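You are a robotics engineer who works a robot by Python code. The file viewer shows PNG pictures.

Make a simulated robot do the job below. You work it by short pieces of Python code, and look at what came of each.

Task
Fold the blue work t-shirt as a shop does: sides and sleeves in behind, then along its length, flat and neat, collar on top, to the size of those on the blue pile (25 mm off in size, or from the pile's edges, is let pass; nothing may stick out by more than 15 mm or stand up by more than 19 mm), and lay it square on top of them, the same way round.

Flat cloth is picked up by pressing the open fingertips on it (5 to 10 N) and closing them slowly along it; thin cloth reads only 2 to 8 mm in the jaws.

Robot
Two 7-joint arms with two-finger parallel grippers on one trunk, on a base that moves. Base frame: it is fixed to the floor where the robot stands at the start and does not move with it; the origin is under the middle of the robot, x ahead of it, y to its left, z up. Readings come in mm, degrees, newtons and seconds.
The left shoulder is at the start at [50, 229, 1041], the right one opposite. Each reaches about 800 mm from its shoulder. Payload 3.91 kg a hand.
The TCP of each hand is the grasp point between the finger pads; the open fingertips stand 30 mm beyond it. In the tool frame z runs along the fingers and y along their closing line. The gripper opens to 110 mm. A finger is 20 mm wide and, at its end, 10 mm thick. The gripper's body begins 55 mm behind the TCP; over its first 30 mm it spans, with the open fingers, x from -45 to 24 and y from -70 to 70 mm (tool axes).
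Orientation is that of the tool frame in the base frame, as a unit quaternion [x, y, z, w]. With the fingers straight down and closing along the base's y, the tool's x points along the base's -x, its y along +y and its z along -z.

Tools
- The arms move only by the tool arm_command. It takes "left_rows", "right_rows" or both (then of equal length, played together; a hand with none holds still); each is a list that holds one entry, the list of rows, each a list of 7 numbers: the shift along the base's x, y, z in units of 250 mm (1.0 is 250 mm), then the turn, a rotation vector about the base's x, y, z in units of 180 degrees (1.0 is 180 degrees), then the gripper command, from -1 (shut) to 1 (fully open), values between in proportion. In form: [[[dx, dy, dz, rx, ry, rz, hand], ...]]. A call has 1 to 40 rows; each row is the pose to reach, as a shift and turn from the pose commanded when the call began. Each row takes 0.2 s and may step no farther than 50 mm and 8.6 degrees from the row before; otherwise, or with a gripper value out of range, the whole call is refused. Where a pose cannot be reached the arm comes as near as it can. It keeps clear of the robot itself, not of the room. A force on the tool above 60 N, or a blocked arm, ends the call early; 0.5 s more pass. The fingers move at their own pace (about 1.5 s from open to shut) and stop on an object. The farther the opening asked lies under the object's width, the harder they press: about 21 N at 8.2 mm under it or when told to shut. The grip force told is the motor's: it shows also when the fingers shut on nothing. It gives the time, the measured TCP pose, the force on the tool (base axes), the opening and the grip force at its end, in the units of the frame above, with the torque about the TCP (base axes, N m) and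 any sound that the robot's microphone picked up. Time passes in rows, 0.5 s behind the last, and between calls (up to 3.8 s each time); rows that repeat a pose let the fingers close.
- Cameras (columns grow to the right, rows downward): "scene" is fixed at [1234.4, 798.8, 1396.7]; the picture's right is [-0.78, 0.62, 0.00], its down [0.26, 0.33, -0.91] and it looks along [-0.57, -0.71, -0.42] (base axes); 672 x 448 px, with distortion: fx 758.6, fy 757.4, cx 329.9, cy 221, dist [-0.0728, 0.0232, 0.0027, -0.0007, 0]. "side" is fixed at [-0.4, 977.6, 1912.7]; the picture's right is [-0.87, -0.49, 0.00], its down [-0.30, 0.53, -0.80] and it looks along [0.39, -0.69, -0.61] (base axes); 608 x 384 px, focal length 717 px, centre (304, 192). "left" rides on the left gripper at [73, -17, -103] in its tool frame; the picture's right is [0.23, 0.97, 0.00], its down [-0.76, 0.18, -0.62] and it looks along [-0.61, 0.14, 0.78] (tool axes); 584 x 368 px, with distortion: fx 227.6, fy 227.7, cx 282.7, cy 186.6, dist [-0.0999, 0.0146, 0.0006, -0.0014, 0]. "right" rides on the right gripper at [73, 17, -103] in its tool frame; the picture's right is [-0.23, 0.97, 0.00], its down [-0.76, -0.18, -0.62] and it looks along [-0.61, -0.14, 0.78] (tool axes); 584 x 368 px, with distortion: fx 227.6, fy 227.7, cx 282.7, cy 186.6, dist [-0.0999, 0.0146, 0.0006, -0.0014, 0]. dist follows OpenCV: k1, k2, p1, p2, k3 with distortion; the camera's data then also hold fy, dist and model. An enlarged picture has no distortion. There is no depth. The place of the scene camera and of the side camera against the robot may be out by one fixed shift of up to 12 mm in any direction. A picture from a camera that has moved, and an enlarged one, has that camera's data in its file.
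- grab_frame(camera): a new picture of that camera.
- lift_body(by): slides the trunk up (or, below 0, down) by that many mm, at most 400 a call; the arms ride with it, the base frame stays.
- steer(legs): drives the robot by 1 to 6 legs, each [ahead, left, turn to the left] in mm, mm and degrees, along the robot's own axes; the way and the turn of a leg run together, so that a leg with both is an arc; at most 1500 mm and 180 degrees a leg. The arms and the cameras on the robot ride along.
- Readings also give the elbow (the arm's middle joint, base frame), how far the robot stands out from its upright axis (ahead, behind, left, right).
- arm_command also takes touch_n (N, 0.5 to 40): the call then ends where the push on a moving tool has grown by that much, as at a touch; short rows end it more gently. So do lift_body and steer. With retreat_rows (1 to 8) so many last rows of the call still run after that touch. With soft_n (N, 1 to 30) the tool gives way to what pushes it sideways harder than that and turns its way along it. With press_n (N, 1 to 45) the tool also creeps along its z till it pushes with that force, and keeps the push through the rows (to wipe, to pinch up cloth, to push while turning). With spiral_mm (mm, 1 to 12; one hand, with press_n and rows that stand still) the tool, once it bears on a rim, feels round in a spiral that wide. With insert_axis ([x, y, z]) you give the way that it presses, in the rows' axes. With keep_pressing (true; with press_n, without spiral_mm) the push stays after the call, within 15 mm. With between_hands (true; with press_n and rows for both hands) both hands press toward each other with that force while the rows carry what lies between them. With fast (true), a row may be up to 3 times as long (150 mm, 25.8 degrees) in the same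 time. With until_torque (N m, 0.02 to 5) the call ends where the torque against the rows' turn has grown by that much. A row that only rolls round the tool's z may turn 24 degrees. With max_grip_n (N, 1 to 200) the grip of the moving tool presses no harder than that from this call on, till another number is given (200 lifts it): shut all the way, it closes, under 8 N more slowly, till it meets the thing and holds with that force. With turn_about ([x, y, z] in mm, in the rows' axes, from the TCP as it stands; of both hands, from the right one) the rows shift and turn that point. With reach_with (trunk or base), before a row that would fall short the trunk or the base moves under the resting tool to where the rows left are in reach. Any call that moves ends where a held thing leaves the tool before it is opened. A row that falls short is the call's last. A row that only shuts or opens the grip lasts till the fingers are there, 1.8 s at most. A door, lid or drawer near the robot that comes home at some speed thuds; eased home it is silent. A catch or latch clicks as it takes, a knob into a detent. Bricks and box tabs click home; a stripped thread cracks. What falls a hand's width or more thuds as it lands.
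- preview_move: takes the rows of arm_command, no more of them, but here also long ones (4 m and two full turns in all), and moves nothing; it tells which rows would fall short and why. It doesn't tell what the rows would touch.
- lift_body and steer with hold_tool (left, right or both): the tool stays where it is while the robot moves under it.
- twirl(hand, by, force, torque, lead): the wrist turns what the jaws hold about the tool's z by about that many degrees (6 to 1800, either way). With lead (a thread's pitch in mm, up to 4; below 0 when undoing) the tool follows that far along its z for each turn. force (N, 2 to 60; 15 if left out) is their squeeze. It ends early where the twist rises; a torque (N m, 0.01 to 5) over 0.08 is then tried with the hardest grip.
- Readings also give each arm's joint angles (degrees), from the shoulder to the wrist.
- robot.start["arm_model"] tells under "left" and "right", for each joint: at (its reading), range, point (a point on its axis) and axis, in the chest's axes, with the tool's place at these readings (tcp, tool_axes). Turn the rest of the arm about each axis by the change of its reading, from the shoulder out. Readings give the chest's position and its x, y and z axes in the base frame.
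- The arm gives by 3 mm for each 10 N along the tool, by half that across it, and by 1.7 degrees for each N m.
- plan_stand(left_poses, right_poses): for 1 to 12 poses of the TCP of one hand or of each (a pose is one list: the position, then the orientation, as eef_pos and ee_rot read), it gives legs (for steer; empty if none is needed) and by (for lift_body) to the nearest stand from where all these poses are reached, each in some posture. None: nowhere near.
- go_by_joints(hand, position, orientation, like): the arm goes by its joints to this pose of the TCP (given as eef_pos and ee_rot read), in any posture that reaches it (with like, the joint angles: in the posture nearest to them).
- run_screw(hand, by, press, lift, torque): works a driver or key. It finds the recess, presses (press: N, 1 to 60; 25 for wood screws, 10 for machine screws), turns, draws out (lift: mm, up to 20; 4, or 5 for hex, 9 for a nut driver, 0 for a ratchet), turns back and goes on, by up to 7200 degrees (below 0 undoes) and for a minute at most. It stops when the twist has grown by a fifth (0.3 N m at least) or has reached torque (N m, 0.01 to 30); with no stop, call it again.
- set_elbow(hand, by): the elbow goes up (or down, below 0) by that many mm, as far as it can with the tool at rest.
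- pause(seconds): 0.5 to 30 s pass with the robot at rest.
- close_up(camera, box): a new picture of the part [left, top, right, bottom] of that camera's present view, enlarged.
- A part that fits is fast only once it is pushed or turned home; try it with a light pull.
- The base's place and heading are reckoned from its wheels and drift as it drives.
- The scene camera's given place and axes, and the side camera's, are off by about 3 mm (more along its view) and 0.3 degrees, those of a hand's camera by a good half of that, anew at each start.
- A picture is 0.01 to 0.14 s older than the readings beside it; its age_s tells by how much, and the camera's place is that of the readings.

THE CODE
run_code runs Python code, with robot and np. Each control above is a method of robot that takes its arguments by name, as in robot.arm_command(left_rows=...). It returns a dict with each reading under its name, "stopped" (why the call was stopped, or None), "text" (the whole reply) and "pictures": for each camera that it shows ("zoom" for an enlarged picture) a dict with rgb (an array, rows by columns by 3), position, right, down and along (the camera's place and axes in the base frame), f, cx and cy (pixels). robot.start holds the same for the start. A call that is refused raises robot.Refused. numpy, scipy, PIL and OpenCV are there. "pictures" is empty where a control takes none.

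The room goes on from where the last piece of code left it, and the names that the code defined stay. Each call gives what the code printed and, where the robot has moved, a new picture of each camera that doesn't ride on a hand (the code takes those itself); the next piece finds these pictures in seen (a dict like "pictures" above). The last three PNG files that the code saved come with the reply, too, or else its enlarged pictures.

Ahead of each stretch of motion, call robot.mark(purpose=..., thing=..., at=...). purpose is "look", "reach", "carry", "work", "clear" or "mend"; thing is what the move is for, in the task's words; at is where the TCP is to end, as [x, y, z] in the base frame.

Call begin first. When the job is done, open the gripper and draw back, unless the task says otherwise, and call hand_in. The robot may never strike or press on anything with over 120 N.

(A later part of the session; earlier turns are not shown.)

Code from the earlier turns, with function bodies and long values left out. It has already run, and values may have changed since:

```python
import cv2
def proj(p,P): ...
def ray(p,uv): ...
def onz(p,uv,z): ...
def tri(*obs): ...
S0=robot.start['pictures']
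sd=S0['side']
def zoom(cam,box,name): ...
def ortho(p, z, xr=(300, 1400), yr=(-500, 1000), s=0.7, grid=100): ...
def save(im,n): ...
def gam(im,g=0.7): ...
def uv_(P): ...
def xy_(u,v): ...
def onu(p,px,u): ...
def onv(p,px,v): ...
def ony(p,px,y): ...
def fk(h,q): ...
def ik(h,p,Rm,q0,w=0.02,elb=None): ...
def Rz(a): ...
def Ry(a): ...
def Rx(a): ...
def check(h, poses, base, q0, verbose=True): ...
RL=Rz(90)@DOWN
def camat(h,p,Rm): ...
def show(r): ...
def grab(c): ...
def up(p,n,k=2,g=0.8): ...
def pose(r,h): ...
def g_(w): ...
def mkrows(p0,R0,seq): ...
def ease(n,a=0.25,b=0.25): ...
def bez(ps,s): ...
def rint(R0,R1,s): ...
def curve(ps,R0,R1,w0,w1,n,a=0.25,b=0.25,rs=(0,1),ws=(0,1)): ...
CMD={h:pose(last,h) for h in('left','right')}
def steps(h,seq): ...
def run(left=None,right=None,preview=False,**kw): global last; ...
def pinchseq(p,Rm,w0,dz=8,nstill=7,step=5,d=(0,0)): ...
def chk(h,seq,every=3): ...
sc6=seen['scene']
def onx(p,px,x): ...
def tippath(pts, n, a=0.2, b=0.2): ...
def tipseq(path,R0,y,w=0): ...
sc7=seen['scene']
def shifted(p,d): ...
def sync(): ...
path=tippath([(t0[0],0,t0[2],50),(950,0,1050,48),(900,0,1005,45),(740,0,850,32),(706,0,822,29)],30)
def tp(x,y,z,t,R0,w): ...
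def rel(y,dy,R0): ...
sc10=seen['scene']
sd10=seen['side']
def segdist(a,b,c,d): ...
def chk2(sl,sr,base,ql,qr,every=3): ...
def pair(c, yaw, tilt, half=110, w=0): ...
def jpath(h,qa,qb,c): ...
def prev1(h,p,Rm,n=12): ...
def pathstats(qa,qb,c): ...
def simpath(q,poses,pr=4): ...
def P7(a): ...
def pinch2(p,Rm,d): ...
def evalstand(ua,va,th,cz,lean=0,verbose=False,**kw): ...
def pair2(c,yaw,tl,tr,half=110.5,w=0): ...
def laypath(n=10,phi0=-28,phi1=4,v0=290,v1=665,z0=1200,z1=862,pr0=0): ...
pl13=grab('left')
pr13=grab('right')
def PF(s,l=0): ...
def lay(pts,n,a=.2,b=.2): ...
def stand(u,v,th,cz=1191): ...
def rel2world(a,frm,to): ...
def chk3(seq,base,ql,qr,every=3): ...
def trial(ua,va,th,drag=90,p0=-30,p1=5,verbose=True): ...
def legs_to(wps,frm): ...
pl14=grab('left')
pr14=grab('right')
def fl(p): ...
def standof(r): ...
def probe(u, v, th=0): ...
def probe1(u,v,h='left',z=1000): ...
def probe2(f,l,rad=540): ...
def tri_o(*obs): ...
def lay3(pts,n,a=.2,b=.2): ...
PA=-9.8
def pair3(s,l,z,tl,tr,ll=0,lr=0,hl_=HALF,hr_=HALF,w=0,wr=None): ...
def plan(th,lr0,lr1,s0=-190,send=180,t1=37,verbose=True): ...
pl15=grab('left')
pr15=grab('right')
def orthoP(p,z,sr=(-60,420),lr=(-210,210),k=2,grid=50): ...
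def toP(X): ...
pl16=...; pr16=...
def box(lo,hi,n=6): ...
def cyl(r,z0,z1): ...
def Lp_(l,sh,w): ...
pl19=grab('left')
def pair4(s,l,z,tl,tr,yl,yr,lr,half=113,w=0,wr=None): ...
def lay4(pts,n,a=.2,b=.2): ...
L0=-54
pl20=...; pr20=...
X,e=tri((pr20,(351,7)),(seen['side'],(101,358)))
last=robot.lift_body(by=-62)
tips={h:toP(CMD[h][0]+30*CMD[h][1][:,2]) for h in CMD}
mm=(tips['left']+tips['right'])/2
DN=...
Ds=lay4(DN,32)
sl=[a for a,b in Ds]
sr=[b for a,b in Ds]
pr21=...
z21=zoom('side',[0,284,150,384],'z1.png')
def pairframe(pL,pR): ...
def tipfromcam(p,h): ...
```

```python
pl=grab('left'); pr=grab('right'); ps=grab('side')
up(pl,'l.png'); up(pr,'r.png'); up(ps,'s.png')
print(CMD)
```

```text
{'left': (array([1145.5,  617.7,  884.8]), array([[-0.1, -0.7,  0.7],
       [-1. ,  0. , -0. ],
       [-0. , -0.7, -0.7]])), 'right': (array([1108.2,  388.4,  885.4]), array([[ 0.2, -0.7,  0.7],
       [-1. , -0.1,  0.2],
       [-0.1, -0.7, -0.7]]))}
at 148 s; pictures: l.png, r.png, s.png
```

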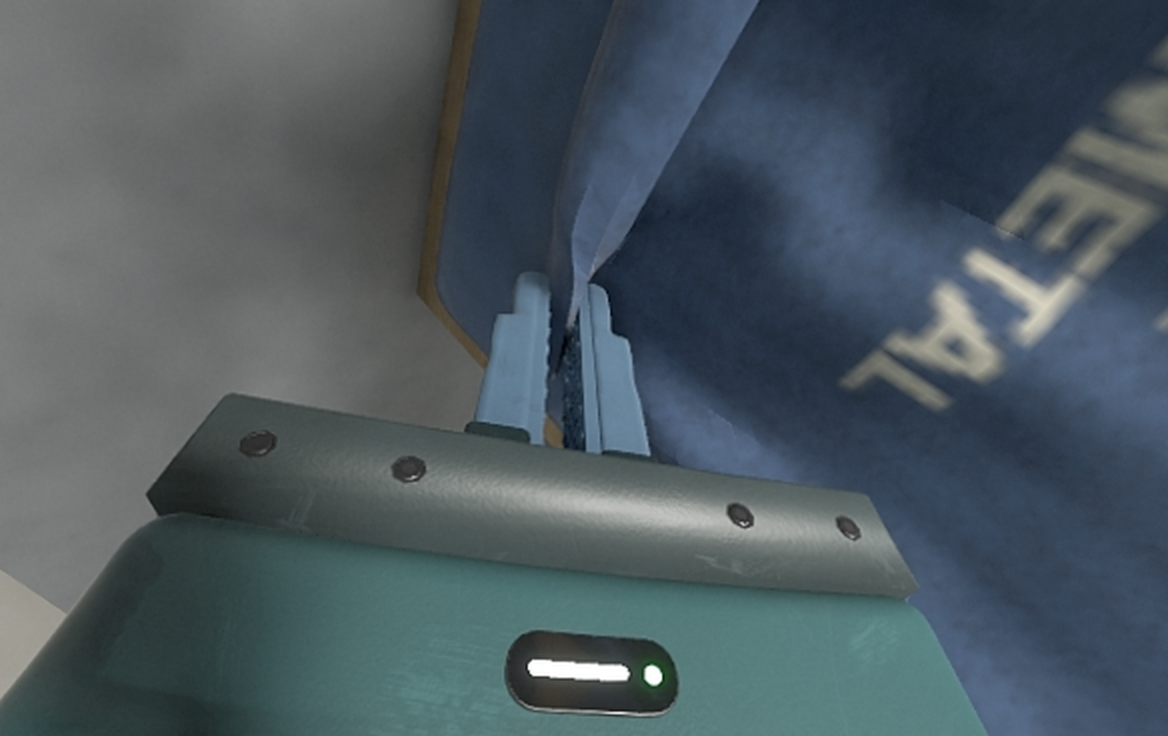

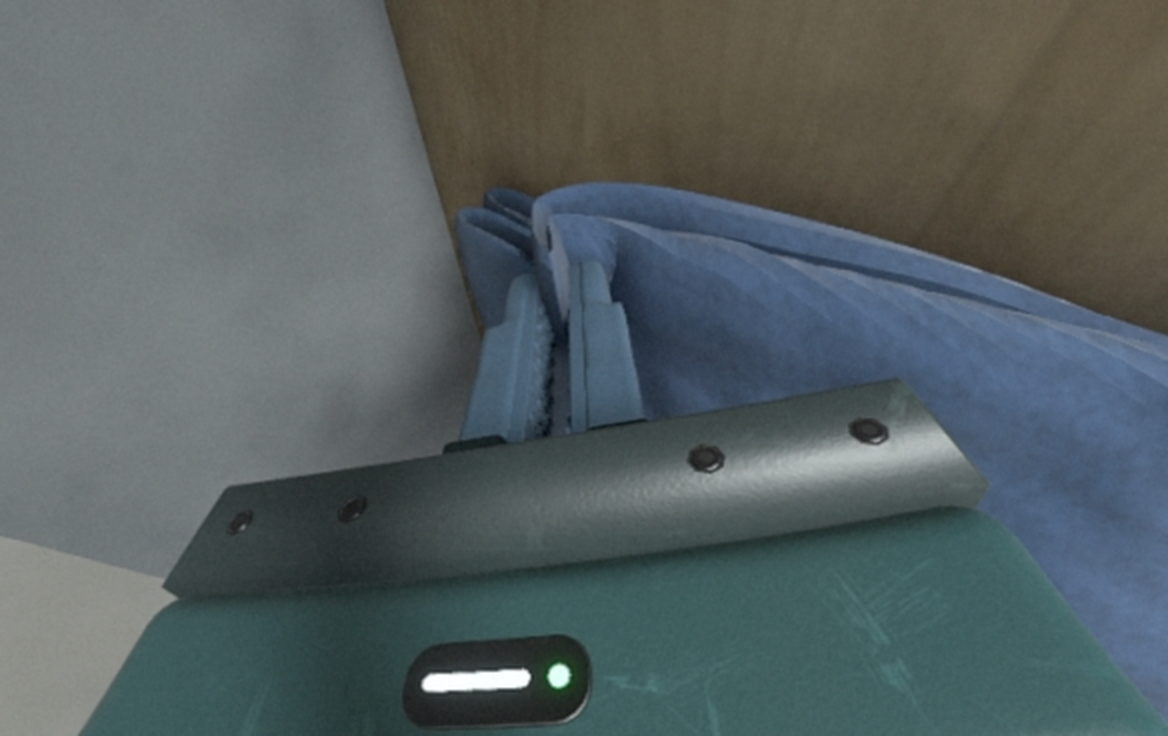

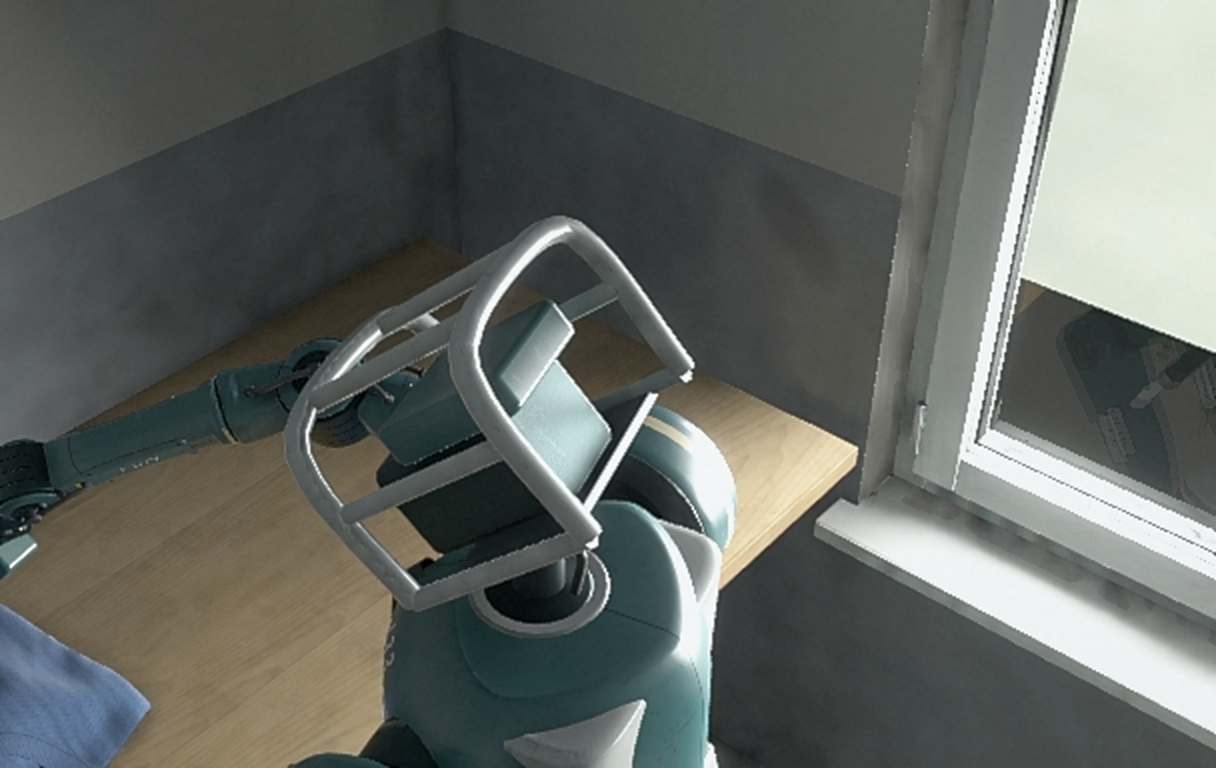

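```python
def TP(s,l,z,t,yaw=0,lean=0,w=0,R0=None):
    A=Rz(PA)@Rz(yaw)@Ry(-t)@Rx(lean)@(RL if R0 is None else R0)
    return (np.r_[PF(s,l),z]-30*A[:,2],A,w)
def tpath(pts,n,a=.2,b=.2,R0=None): return [TP(*x,R0=R0) for x in tippath(pts,n,a,b)]
def base_now():
    b=last['robot x, y, heading']; c=last['chest position']; return (c[0],c[1],b[2],c[2])
seq=[TP(246,-168,868,44,14,7,20),TP(249,-171,872,44,14,7,36),TP(250,-174,873,44,14,7,42)]
seq+=tpath([(250,-174,873,44,14,7,42),(255,-225,885,43,14,7,42),(230,-240,940,40,14,5,50),(150,-190,1030,32,12,2,60),(90,-130,1090,25,10,0,70)],11,.15,.25)
o=check('right',[x[:2] for x in seq],base_now(),last['right_joint angles'])
run(right=seq,preview=True)
```

```text
right [1111.   386.9  889.4] err 0.0 0.0 q [  95.   -1. -119.   42.  -95.   38.  142.] elbow uv [ 563.  256. 1093.] d 584
right [1113.4  383.5  893.4] err 0.0 0.0 q [  96.   -0. -119.   41.  -94.   39.  141.] elbow uv [ 562.  256. 1094.] d 585
right [1113.9  380.3  894.4] err 0.0 0.0 q [  96.    0. -119.   42.  -94.   38.  141.] elbow uv [ 559.  257. 1095.] d 584
right [1114.   364.9  895.3] err 0.0 0.0 q [  97.    3. -119.   45.  -94.   38.  141.] elbow uv [ 544.  261. 1099.] d 579
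right [1110.8  331.4  905. ] err 0.0 0.0 q [  99.    9. -119.   52.  -94.   38.  141.] elbow uv [ 512.  266. 1113.] d 567
right [1098.6  320.3  935.2] err 0.0 0.0 q [ 104.   12. -119.   57.  -93.   42.  141.] elbow uv [ 495.  264. 1137.] d 555
right [1078.8  321.7  972.3] err 0.0 0.0 q [ 109.   13. -118.   62.  -90.   49.  142.] elbow uv [ 487.  258. 1164.] d 545
right [1058.7  337.  1001.9] err 0.0 0.0 q [ 113.   12. -116.   63.  -87.   55.  143.] elbow uv [ 493.  251. 1183.] d 541
right [1037.4  360.5 1029.4] err 0.0 0.0 q [ 116.    8. -115.   62.  -84.   61.  144.] elbow uv [ 509.  242. 1200.] d 543
right [1017.2  385.  1055.4] err 0.0 0.0 q [ 118.    4. -113.   59.  -81.   67.  145.] elbow uv [ 530.  232. 1212.] d 550
right [ 998.9  409.6 1080.1] err 0.0 0.0 q [ 120.   -1. -111.   54.  -77.   74.  144.] elbow uv [ 554.  220. 1221.] d 562
right [ 983.3  434.6 1101.2] err 0.0 0.0 q [ 121.   -6. -109.   46.  -74.   80.  143.] elbow uv [ 584.  206. 1224.] d 578
right [ 974.3  450.6 1113.3] err 0.0 0.0 q [ 121.  -11. -108.   39.  -73.   83.  141.] elbow uv [ 606.  195. 1222.] d 589
right [ 971.4  456.  1117.2] err 0.0 0.0 q [ 121.  -13. -108.   36.  -72.   85.  140.] elbow uv [ 614.  191. 1221.] d 592
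right max step (np.float64(42.1), np.float64(2.9)); every row is in reach
at 148 s; pictures: scene, side
```

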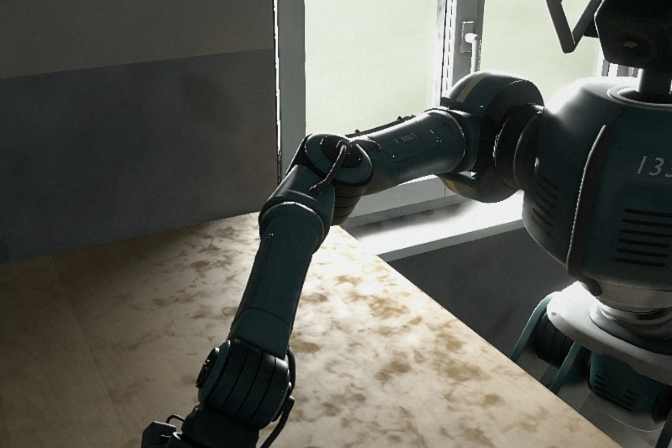

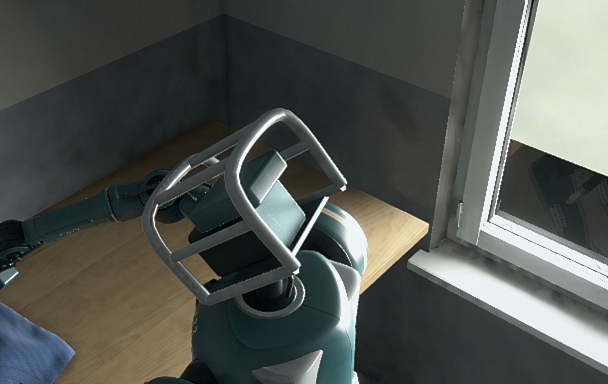

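```python
robot.mark(purpose='clear',thing='blue work t-shirt',at=[float(x) for x in seq[-1][0].round()])
r=run(right=seq)
pr=grab('right'); up(pr,'r.png')
save(gam(orthoP(pr,840,sr=(-160,400),lr=(-280,220),k=1.8),0.7),'o.png')
```

```text
right max step (np.float64(42.1), np.float64(2.9)); 
time 151.2 | stopped None | left_eef_pos [1144.9, 617.4, 884.4] | right_eef_pos [970.8, 456.8, 1116.4] | left_contact_force [-1.0, -0.4, -0.2] | right_contact_force [0.0, -0.3, -0.4] | left_grip_width 7.3 | right_grip_width 70.2 | left_finger_force 16.2 | right_finger_force 0.0 | left_joint angles [84.5, 14.6, -89.1, 30.3, -101.7, 40.2, -77.2] | right_joint angles [121.0, -12.8, -108.1, 35.9, -71.3, 84.7, 139.8] | robot x, y, heading [383.1, 359.9, 3.6] | chest position [378.0, 360.5, 1072.3] | 
elbows uv [1041.5  126.1 1043. ] [ 614.1  190.4 1221. ]
  + right joints allow a turn about the tool's z of [30.0, -310.0]
  + stops so far 2
at 151 s; pictures: scene, side, r.png, o.png
```

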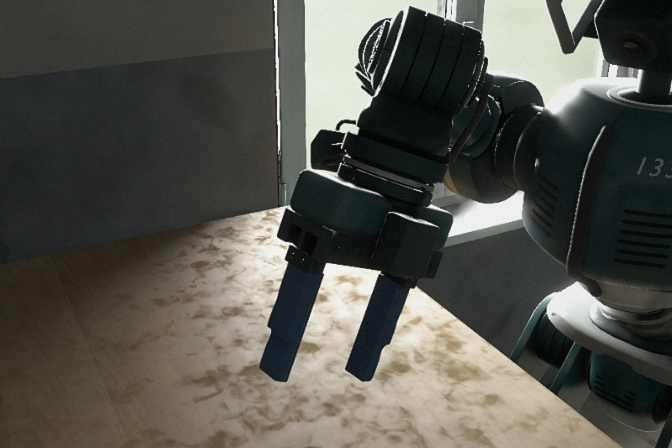

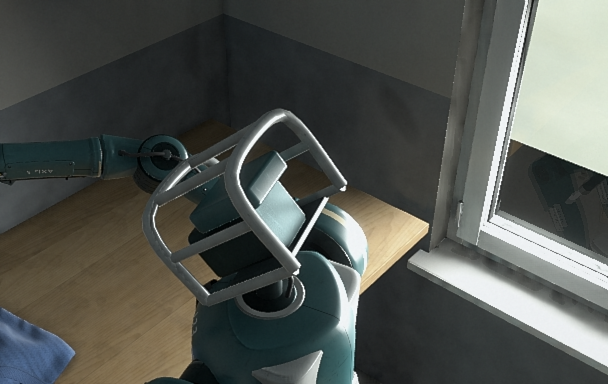

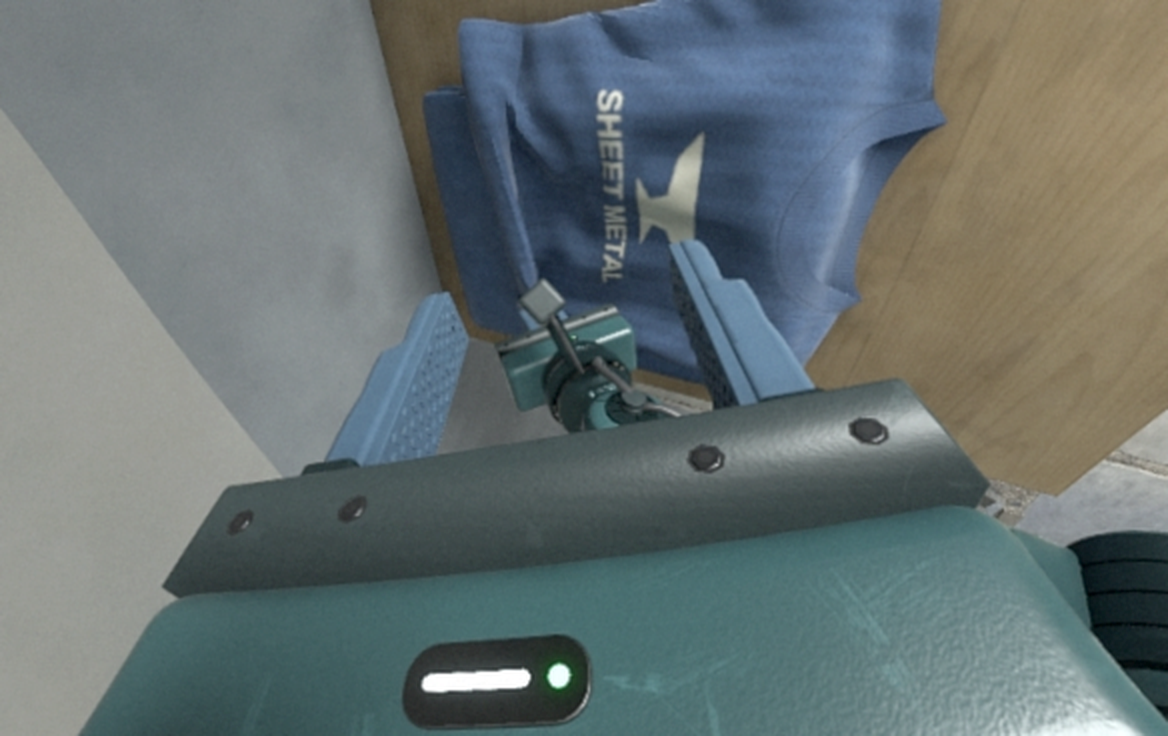

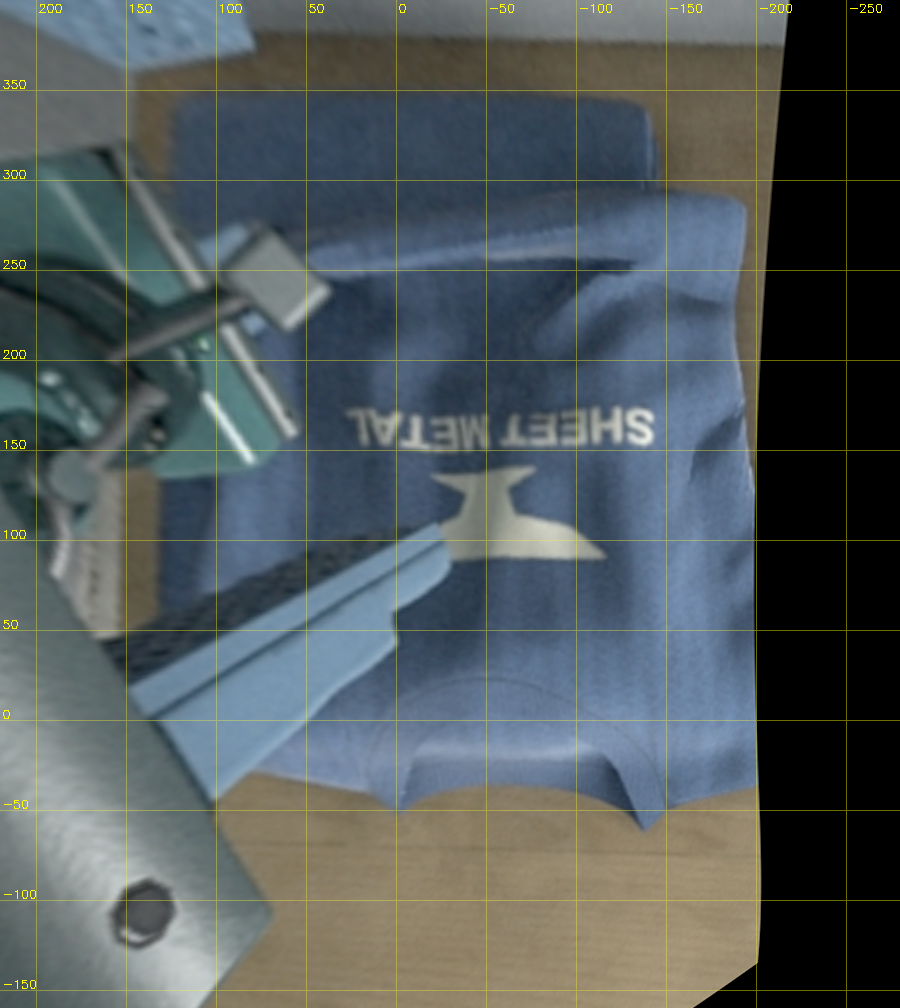

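```python
import types
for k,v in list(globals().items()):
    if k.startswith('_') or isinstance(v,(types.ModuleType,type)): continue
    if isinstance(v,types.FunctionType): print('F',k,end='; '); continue
print()
for k,v in list(globals().items()):
    if k.startswith('_') or isinstance(v,(types.ModuleType,type,types.FunctionType)): continue
    d=type(v).__name__
    if isinstance(v,np.ndarray): d+=str(v.shape)
    elif isinstance(v,(list,tuple,dict)): d+='[%d]'%len(v)
    elif isinstance(v,(int,float)): d=str(round(v,1))
    print(k,d,end='; ')
import os
print(os.getcwd(),os.listdir('.'))
```

```text
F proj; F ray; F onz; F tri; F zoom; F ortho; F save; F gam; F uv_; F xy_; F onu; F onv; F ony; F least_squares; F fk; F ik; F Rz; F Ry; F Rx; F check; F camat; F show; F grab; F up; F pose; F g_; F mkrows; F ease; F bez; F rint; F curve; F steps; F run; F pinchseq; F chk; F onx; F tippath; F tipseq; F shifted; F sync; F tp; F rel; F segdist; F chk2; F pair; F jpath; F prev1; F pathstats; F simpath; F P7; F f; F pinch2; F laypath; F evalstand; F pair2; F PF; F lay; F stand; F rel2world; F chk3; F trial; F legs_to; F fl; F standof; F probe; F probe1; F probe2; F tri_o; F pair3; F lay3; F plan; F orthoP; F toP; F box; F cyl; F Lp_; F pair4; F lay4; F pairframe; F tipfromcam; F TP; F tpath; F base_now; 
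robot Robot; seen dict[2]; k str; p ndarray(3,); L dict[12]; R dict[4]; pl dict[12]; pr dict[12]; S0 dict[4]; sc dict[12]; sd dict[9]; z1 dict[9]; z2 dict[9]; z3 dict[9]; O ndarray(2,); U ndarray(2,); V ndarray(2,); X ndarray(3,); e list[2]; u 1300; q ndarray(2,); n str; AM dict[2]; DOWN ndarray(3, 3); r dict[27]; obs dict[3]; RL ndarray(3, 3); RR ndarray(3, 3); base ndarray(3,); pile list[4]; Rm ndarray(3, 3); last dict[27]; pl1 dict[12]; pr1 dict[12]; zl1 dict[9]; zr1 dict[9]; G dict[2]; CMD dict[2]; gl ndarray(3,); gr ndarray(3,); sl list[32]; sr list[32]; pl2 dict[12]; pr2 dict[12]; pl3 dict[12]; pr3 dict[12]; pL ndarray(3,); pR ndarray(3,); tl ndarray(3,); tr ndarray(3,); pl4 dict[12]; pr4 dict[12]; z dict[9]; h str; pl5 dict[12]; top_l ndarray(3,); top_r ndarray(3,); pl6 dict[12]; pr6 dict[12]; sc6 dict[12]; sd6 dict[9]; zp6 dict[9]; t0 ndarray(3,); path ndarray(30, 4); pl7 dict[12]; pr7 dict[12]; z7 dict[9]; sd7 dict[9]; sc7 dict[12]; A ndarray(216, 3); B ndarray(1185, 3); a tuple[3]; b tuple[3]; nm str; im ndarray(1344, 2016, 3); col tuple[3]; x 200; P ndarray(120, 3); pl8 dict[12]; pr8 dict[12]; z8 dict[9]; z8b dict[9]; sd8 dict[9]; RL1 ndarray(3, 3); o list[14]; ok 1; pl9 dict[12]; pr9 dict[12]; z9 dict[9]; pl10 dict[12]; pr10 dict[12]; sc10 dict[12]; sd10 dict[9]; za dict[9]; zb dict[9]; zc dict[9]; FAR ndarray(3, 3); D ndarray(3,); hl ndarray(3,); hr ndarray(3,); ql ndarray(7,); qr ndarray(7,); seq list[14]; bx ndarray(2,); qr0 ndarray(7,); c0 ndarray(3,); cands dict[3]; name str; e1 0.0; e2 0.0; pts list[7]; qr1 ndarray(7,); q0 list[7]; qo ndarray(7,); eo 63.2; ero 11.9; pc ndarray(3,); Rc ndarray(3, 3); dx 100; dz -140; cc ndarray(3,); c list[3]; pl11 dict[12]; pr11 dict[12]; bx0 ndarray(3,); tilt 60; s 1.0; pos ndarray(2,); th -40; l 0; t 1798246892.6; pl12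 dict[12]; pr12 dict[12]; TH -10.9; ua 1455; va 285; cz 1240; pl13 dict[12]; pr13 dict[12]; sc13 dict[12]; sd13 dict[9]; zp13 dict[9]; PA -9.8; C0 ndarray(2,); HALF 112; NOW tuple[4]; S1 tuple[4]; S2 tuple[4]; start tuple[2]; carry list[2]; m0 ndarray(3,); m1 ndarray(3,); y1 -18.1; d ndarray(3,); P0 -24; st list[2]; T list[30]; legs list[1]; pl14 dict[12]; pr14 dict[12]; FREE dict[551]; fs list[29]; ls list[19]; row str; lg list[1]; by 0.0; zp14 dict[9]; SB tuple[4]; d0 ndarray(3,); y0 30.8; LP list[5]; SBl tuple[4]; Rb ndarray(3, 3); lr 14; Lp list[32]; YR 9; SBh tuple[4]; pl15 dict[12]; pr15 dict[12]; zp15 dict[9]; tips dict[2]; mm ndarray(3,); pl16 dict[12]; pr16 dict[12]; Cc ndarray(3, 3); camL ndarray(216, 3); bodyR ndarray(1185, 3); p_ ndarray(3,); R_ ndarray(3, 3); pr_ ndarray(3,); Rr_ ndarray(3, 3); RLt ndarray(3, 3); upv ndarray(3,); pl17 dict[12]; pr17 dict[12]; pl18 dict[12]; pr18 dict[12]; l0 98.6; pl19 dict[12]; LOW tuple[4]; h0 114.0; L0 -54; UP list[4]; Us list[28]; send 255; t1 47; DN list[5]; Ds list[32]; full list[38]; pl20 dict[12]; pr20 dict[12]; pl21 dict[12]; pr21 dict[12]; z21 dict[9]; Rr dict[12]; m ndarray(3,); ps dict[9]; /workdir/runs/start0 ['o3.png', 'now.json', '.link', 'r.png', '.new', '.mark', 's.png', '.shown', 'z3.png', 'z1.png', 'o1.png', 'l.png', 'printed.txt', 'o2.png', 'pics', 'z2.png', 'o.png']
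at 151 s; pictures: none, as the robot has not moved
```

```python
np.set_printoptions(precision=1,suppress=True,linewidth=200)
print('path\n',path)
for n in['gl','gr','pL','pR','tl','tr','top_l','top_r','t0','D','hl','hr']: print(n,globals()[n])
im=np.concatenate([cv2.resize(S0['scene']['rgb'],(900,600)),cv2.resize(sc6['rgb'],(900,600))],1)
im2=np.concatenate([cv2.resize(sc7['rgb'],(900,600)),cv2.resize(sc10['rgb'],(900,600))],1)
save(gam(np.concatenate([im,im2],0),0.8),'o1.png')
save(gam(ortho(S0['side'],800,xr=(300,1300),yr=(-450,750),s=0.9),0.8),'o2.png')
save(gam(ortho(sd10,800,xr=(300,1300),yr=(-450,750),s=0.9),0.8),'o3.png')
```

```text
path
 [[ 988.9    0.  1066.4   49.9]
 [ 985.     0.  1065.3   49.8]
 [ 978.6    0.  1063.2   49.5]
 [ 969.9    0.  1059.8   49. ]
 [ 959.2    0.  1055.    48.5]
 [ 947.     0.  1048.2   47.8]
 [ 934.7    0.  1038.9   47.1]
 [ 923.1    0.  1028.1   46.5]
 [ 911.8    0.  1016.7   45.8]
 [ 900.5    0.  1005.5   45. ]
 [ 889.     0.   994.7   44.2]
 [ 877.7    0.   983.8   43.4]
 [ 866.4    0.   972.8   42.6]
 [ 855.2    0.   961.7   41.7]
 [ 844.1    0.   950.6   40.8]
 [ 833.     0.   939.4   39.9]
 [ 821.8    0.   928.3   39. ]
 [ 810.7    0.   917.1   38.1]
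 [ 799.5    0.   906.    37.1]
 [ 788.3    0.   895.    36.2]
 [ 777.     0.   884.    35.2]
 [ 765.6    0.   873.2   34.2]
 [ 754.1    0.   862.6   33.2]
 [ 742.4    0.   852.1   32.2]
 [ 731.5    0.   842.7   31.3]
 [ 722.4    0.   835.2   30.5]
 [ 715.2    0.   829.4   29.8]
 [ 710.1    0.   825.3   29.4]
 [ 707.     0.   822.8   29.1]
 [ 706.     0.   822.    29. ]]
gl [661. 343. 848.]
gr [ 653. -283.  848.]
pL [661.3 345.9 831.9]
pR [ 656.7 -282.2  830.3]
tl [ 701.   58. 1222.]
tr [ 925.   58. 1222.]
top_l [ 625.  378. 1355.]
top_r [ 625. -257. 1355.]
t0 [ 990.2  377.3 1066.8]
D [80.  0.  0.]
hl [700.  58. 862.]
hr [920.  58. 862.]
at 151 s; pictures: o1.png, o2.png, o3.png
```

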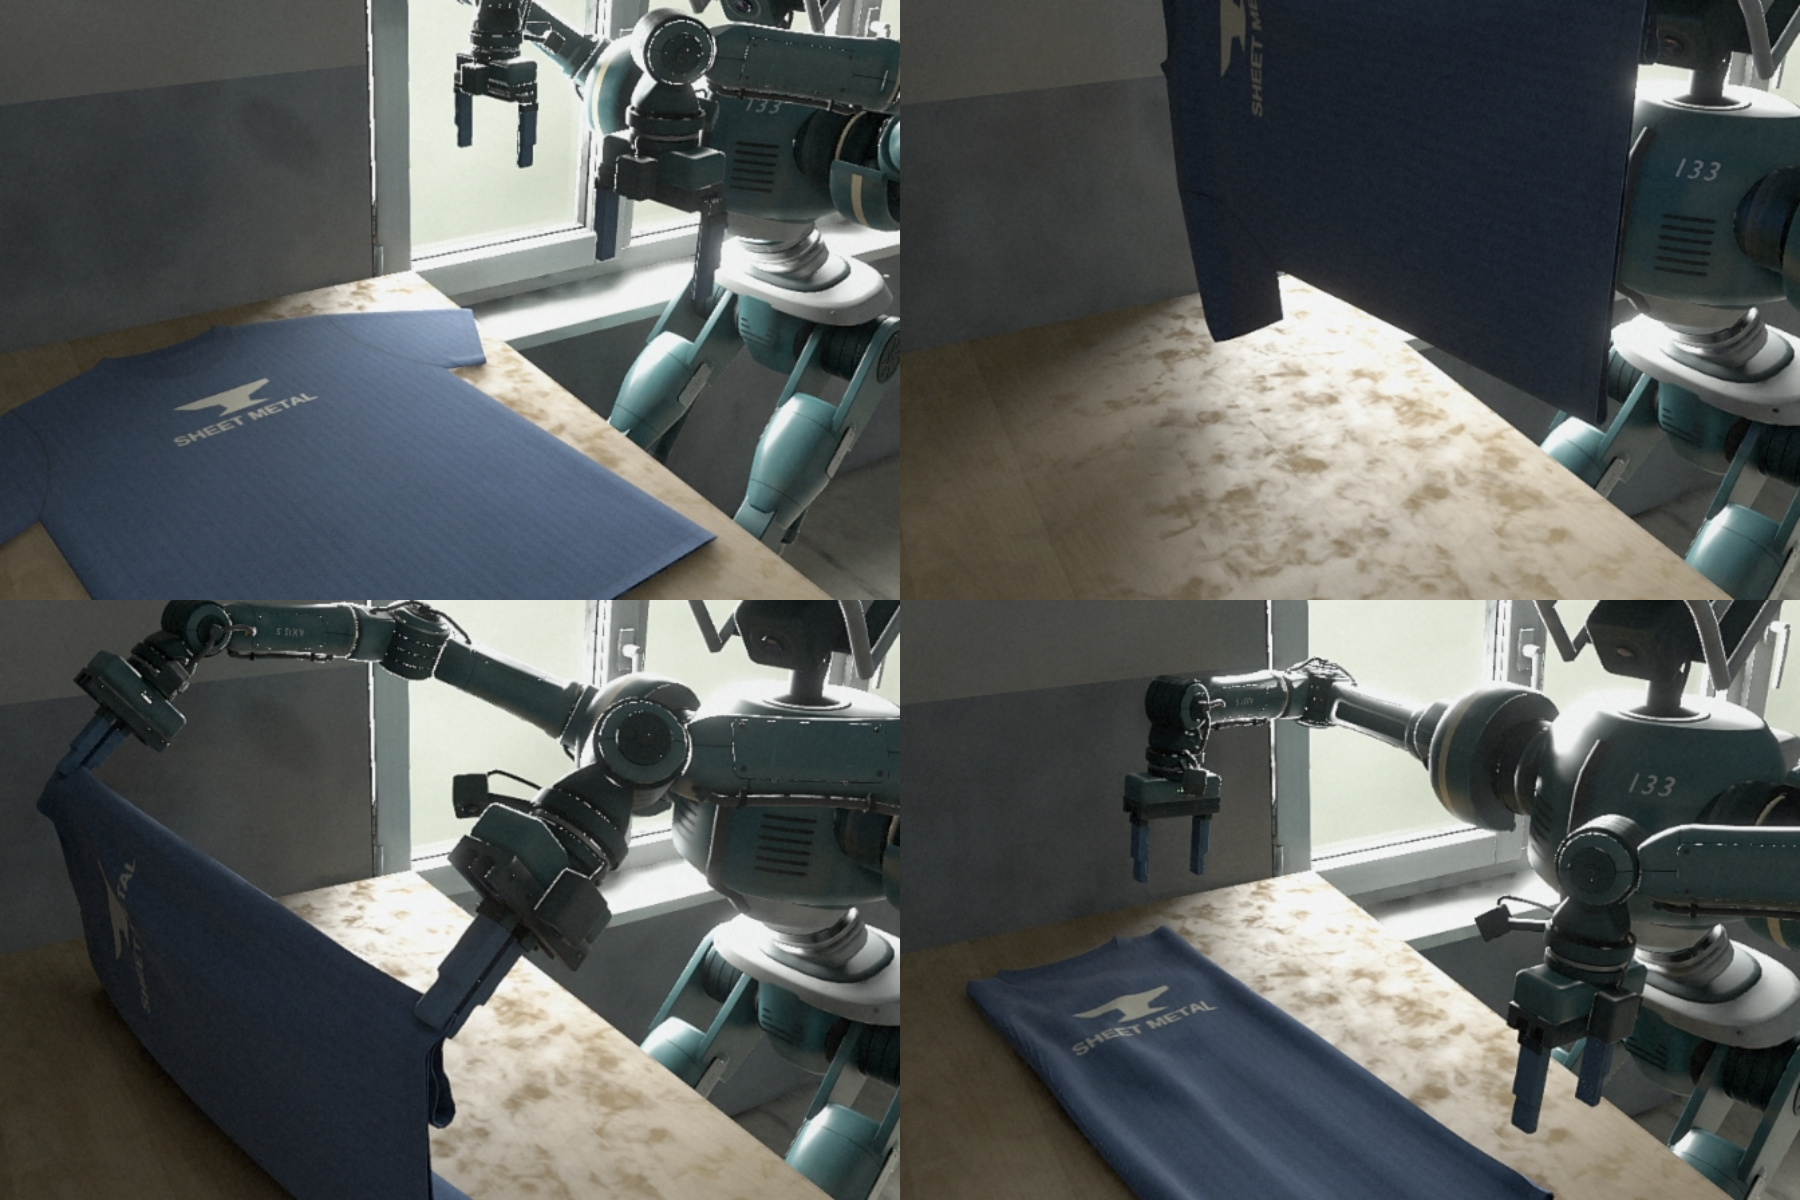

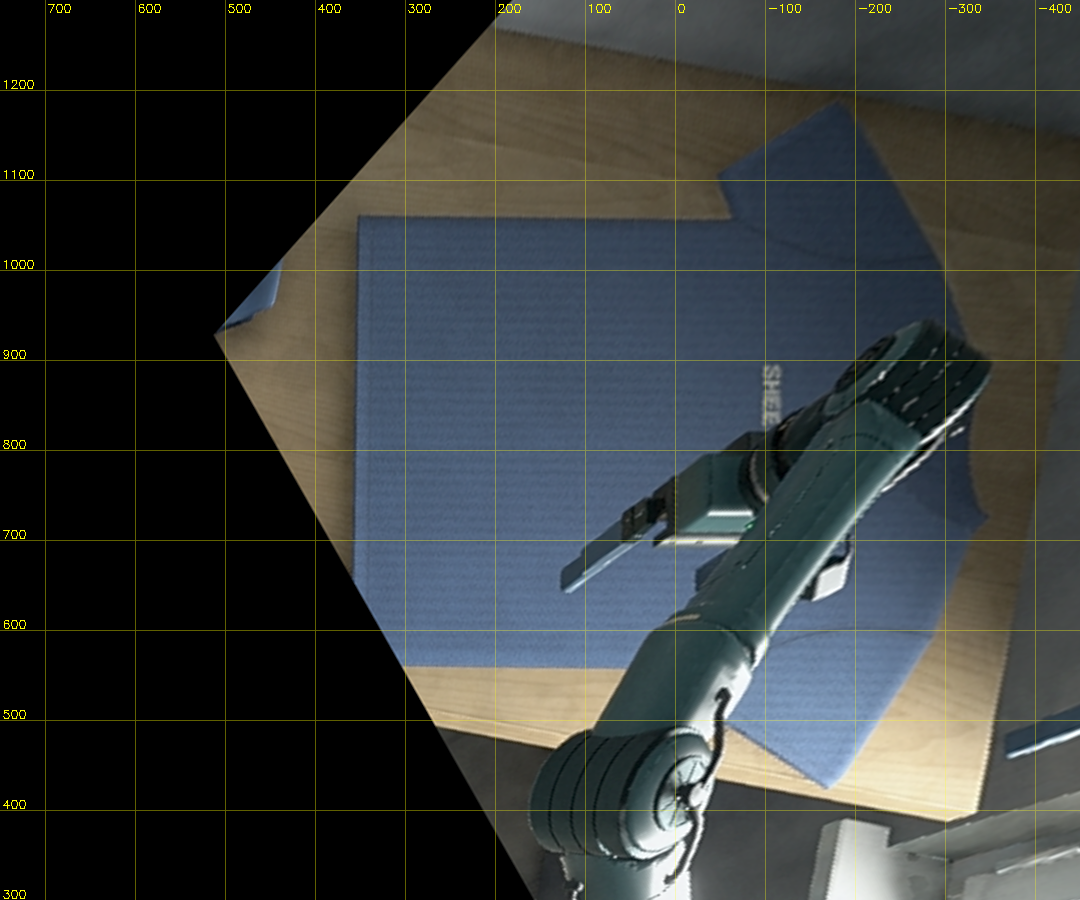

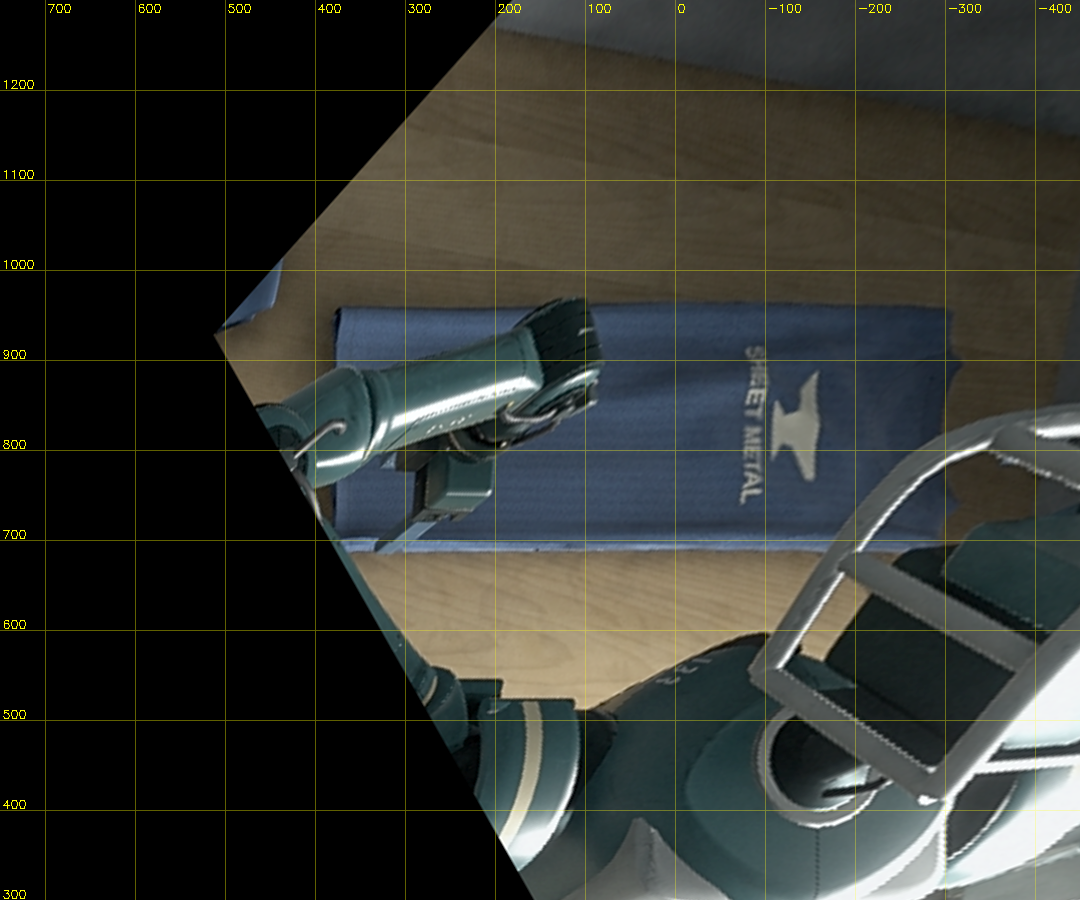

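```python
def tile(ps,names,W=800,cols=2,g=0.7):
    ims=[]
    for p,n in zip(ps,names):
        im=p['rgb']; im=cv2.resize(im,(W,int(W*0.64)),interpolation=cv2.INTER_CUBIC); im=np.ascontiguousarray(gam(im,g)); cv2.putText(im,n,(10,25),0,0.8,(255,255,0),2); ims.append(im)
    while len(ims)%cols: ims.append(ims[0]*0)
    return np.concatenate([np.concatenate(ims[i:i+cols],1) for i in range(0,len(ims),cols)],0)
for f,ns in(('o1.png',['pl12','pr12','sc13','zp13','pl13','pr13']),('o2.png',['pl14','pr14','zp14','zp15','pl15','pr15']),('o3.png',['pl16','pr16','pl20','pr20','z21','pr21'])):
    save(tile([globals()[n] for n in ns],ns),f)
```

```text
at 151 s; pictures: o1.png, o2.png, o3.png
```

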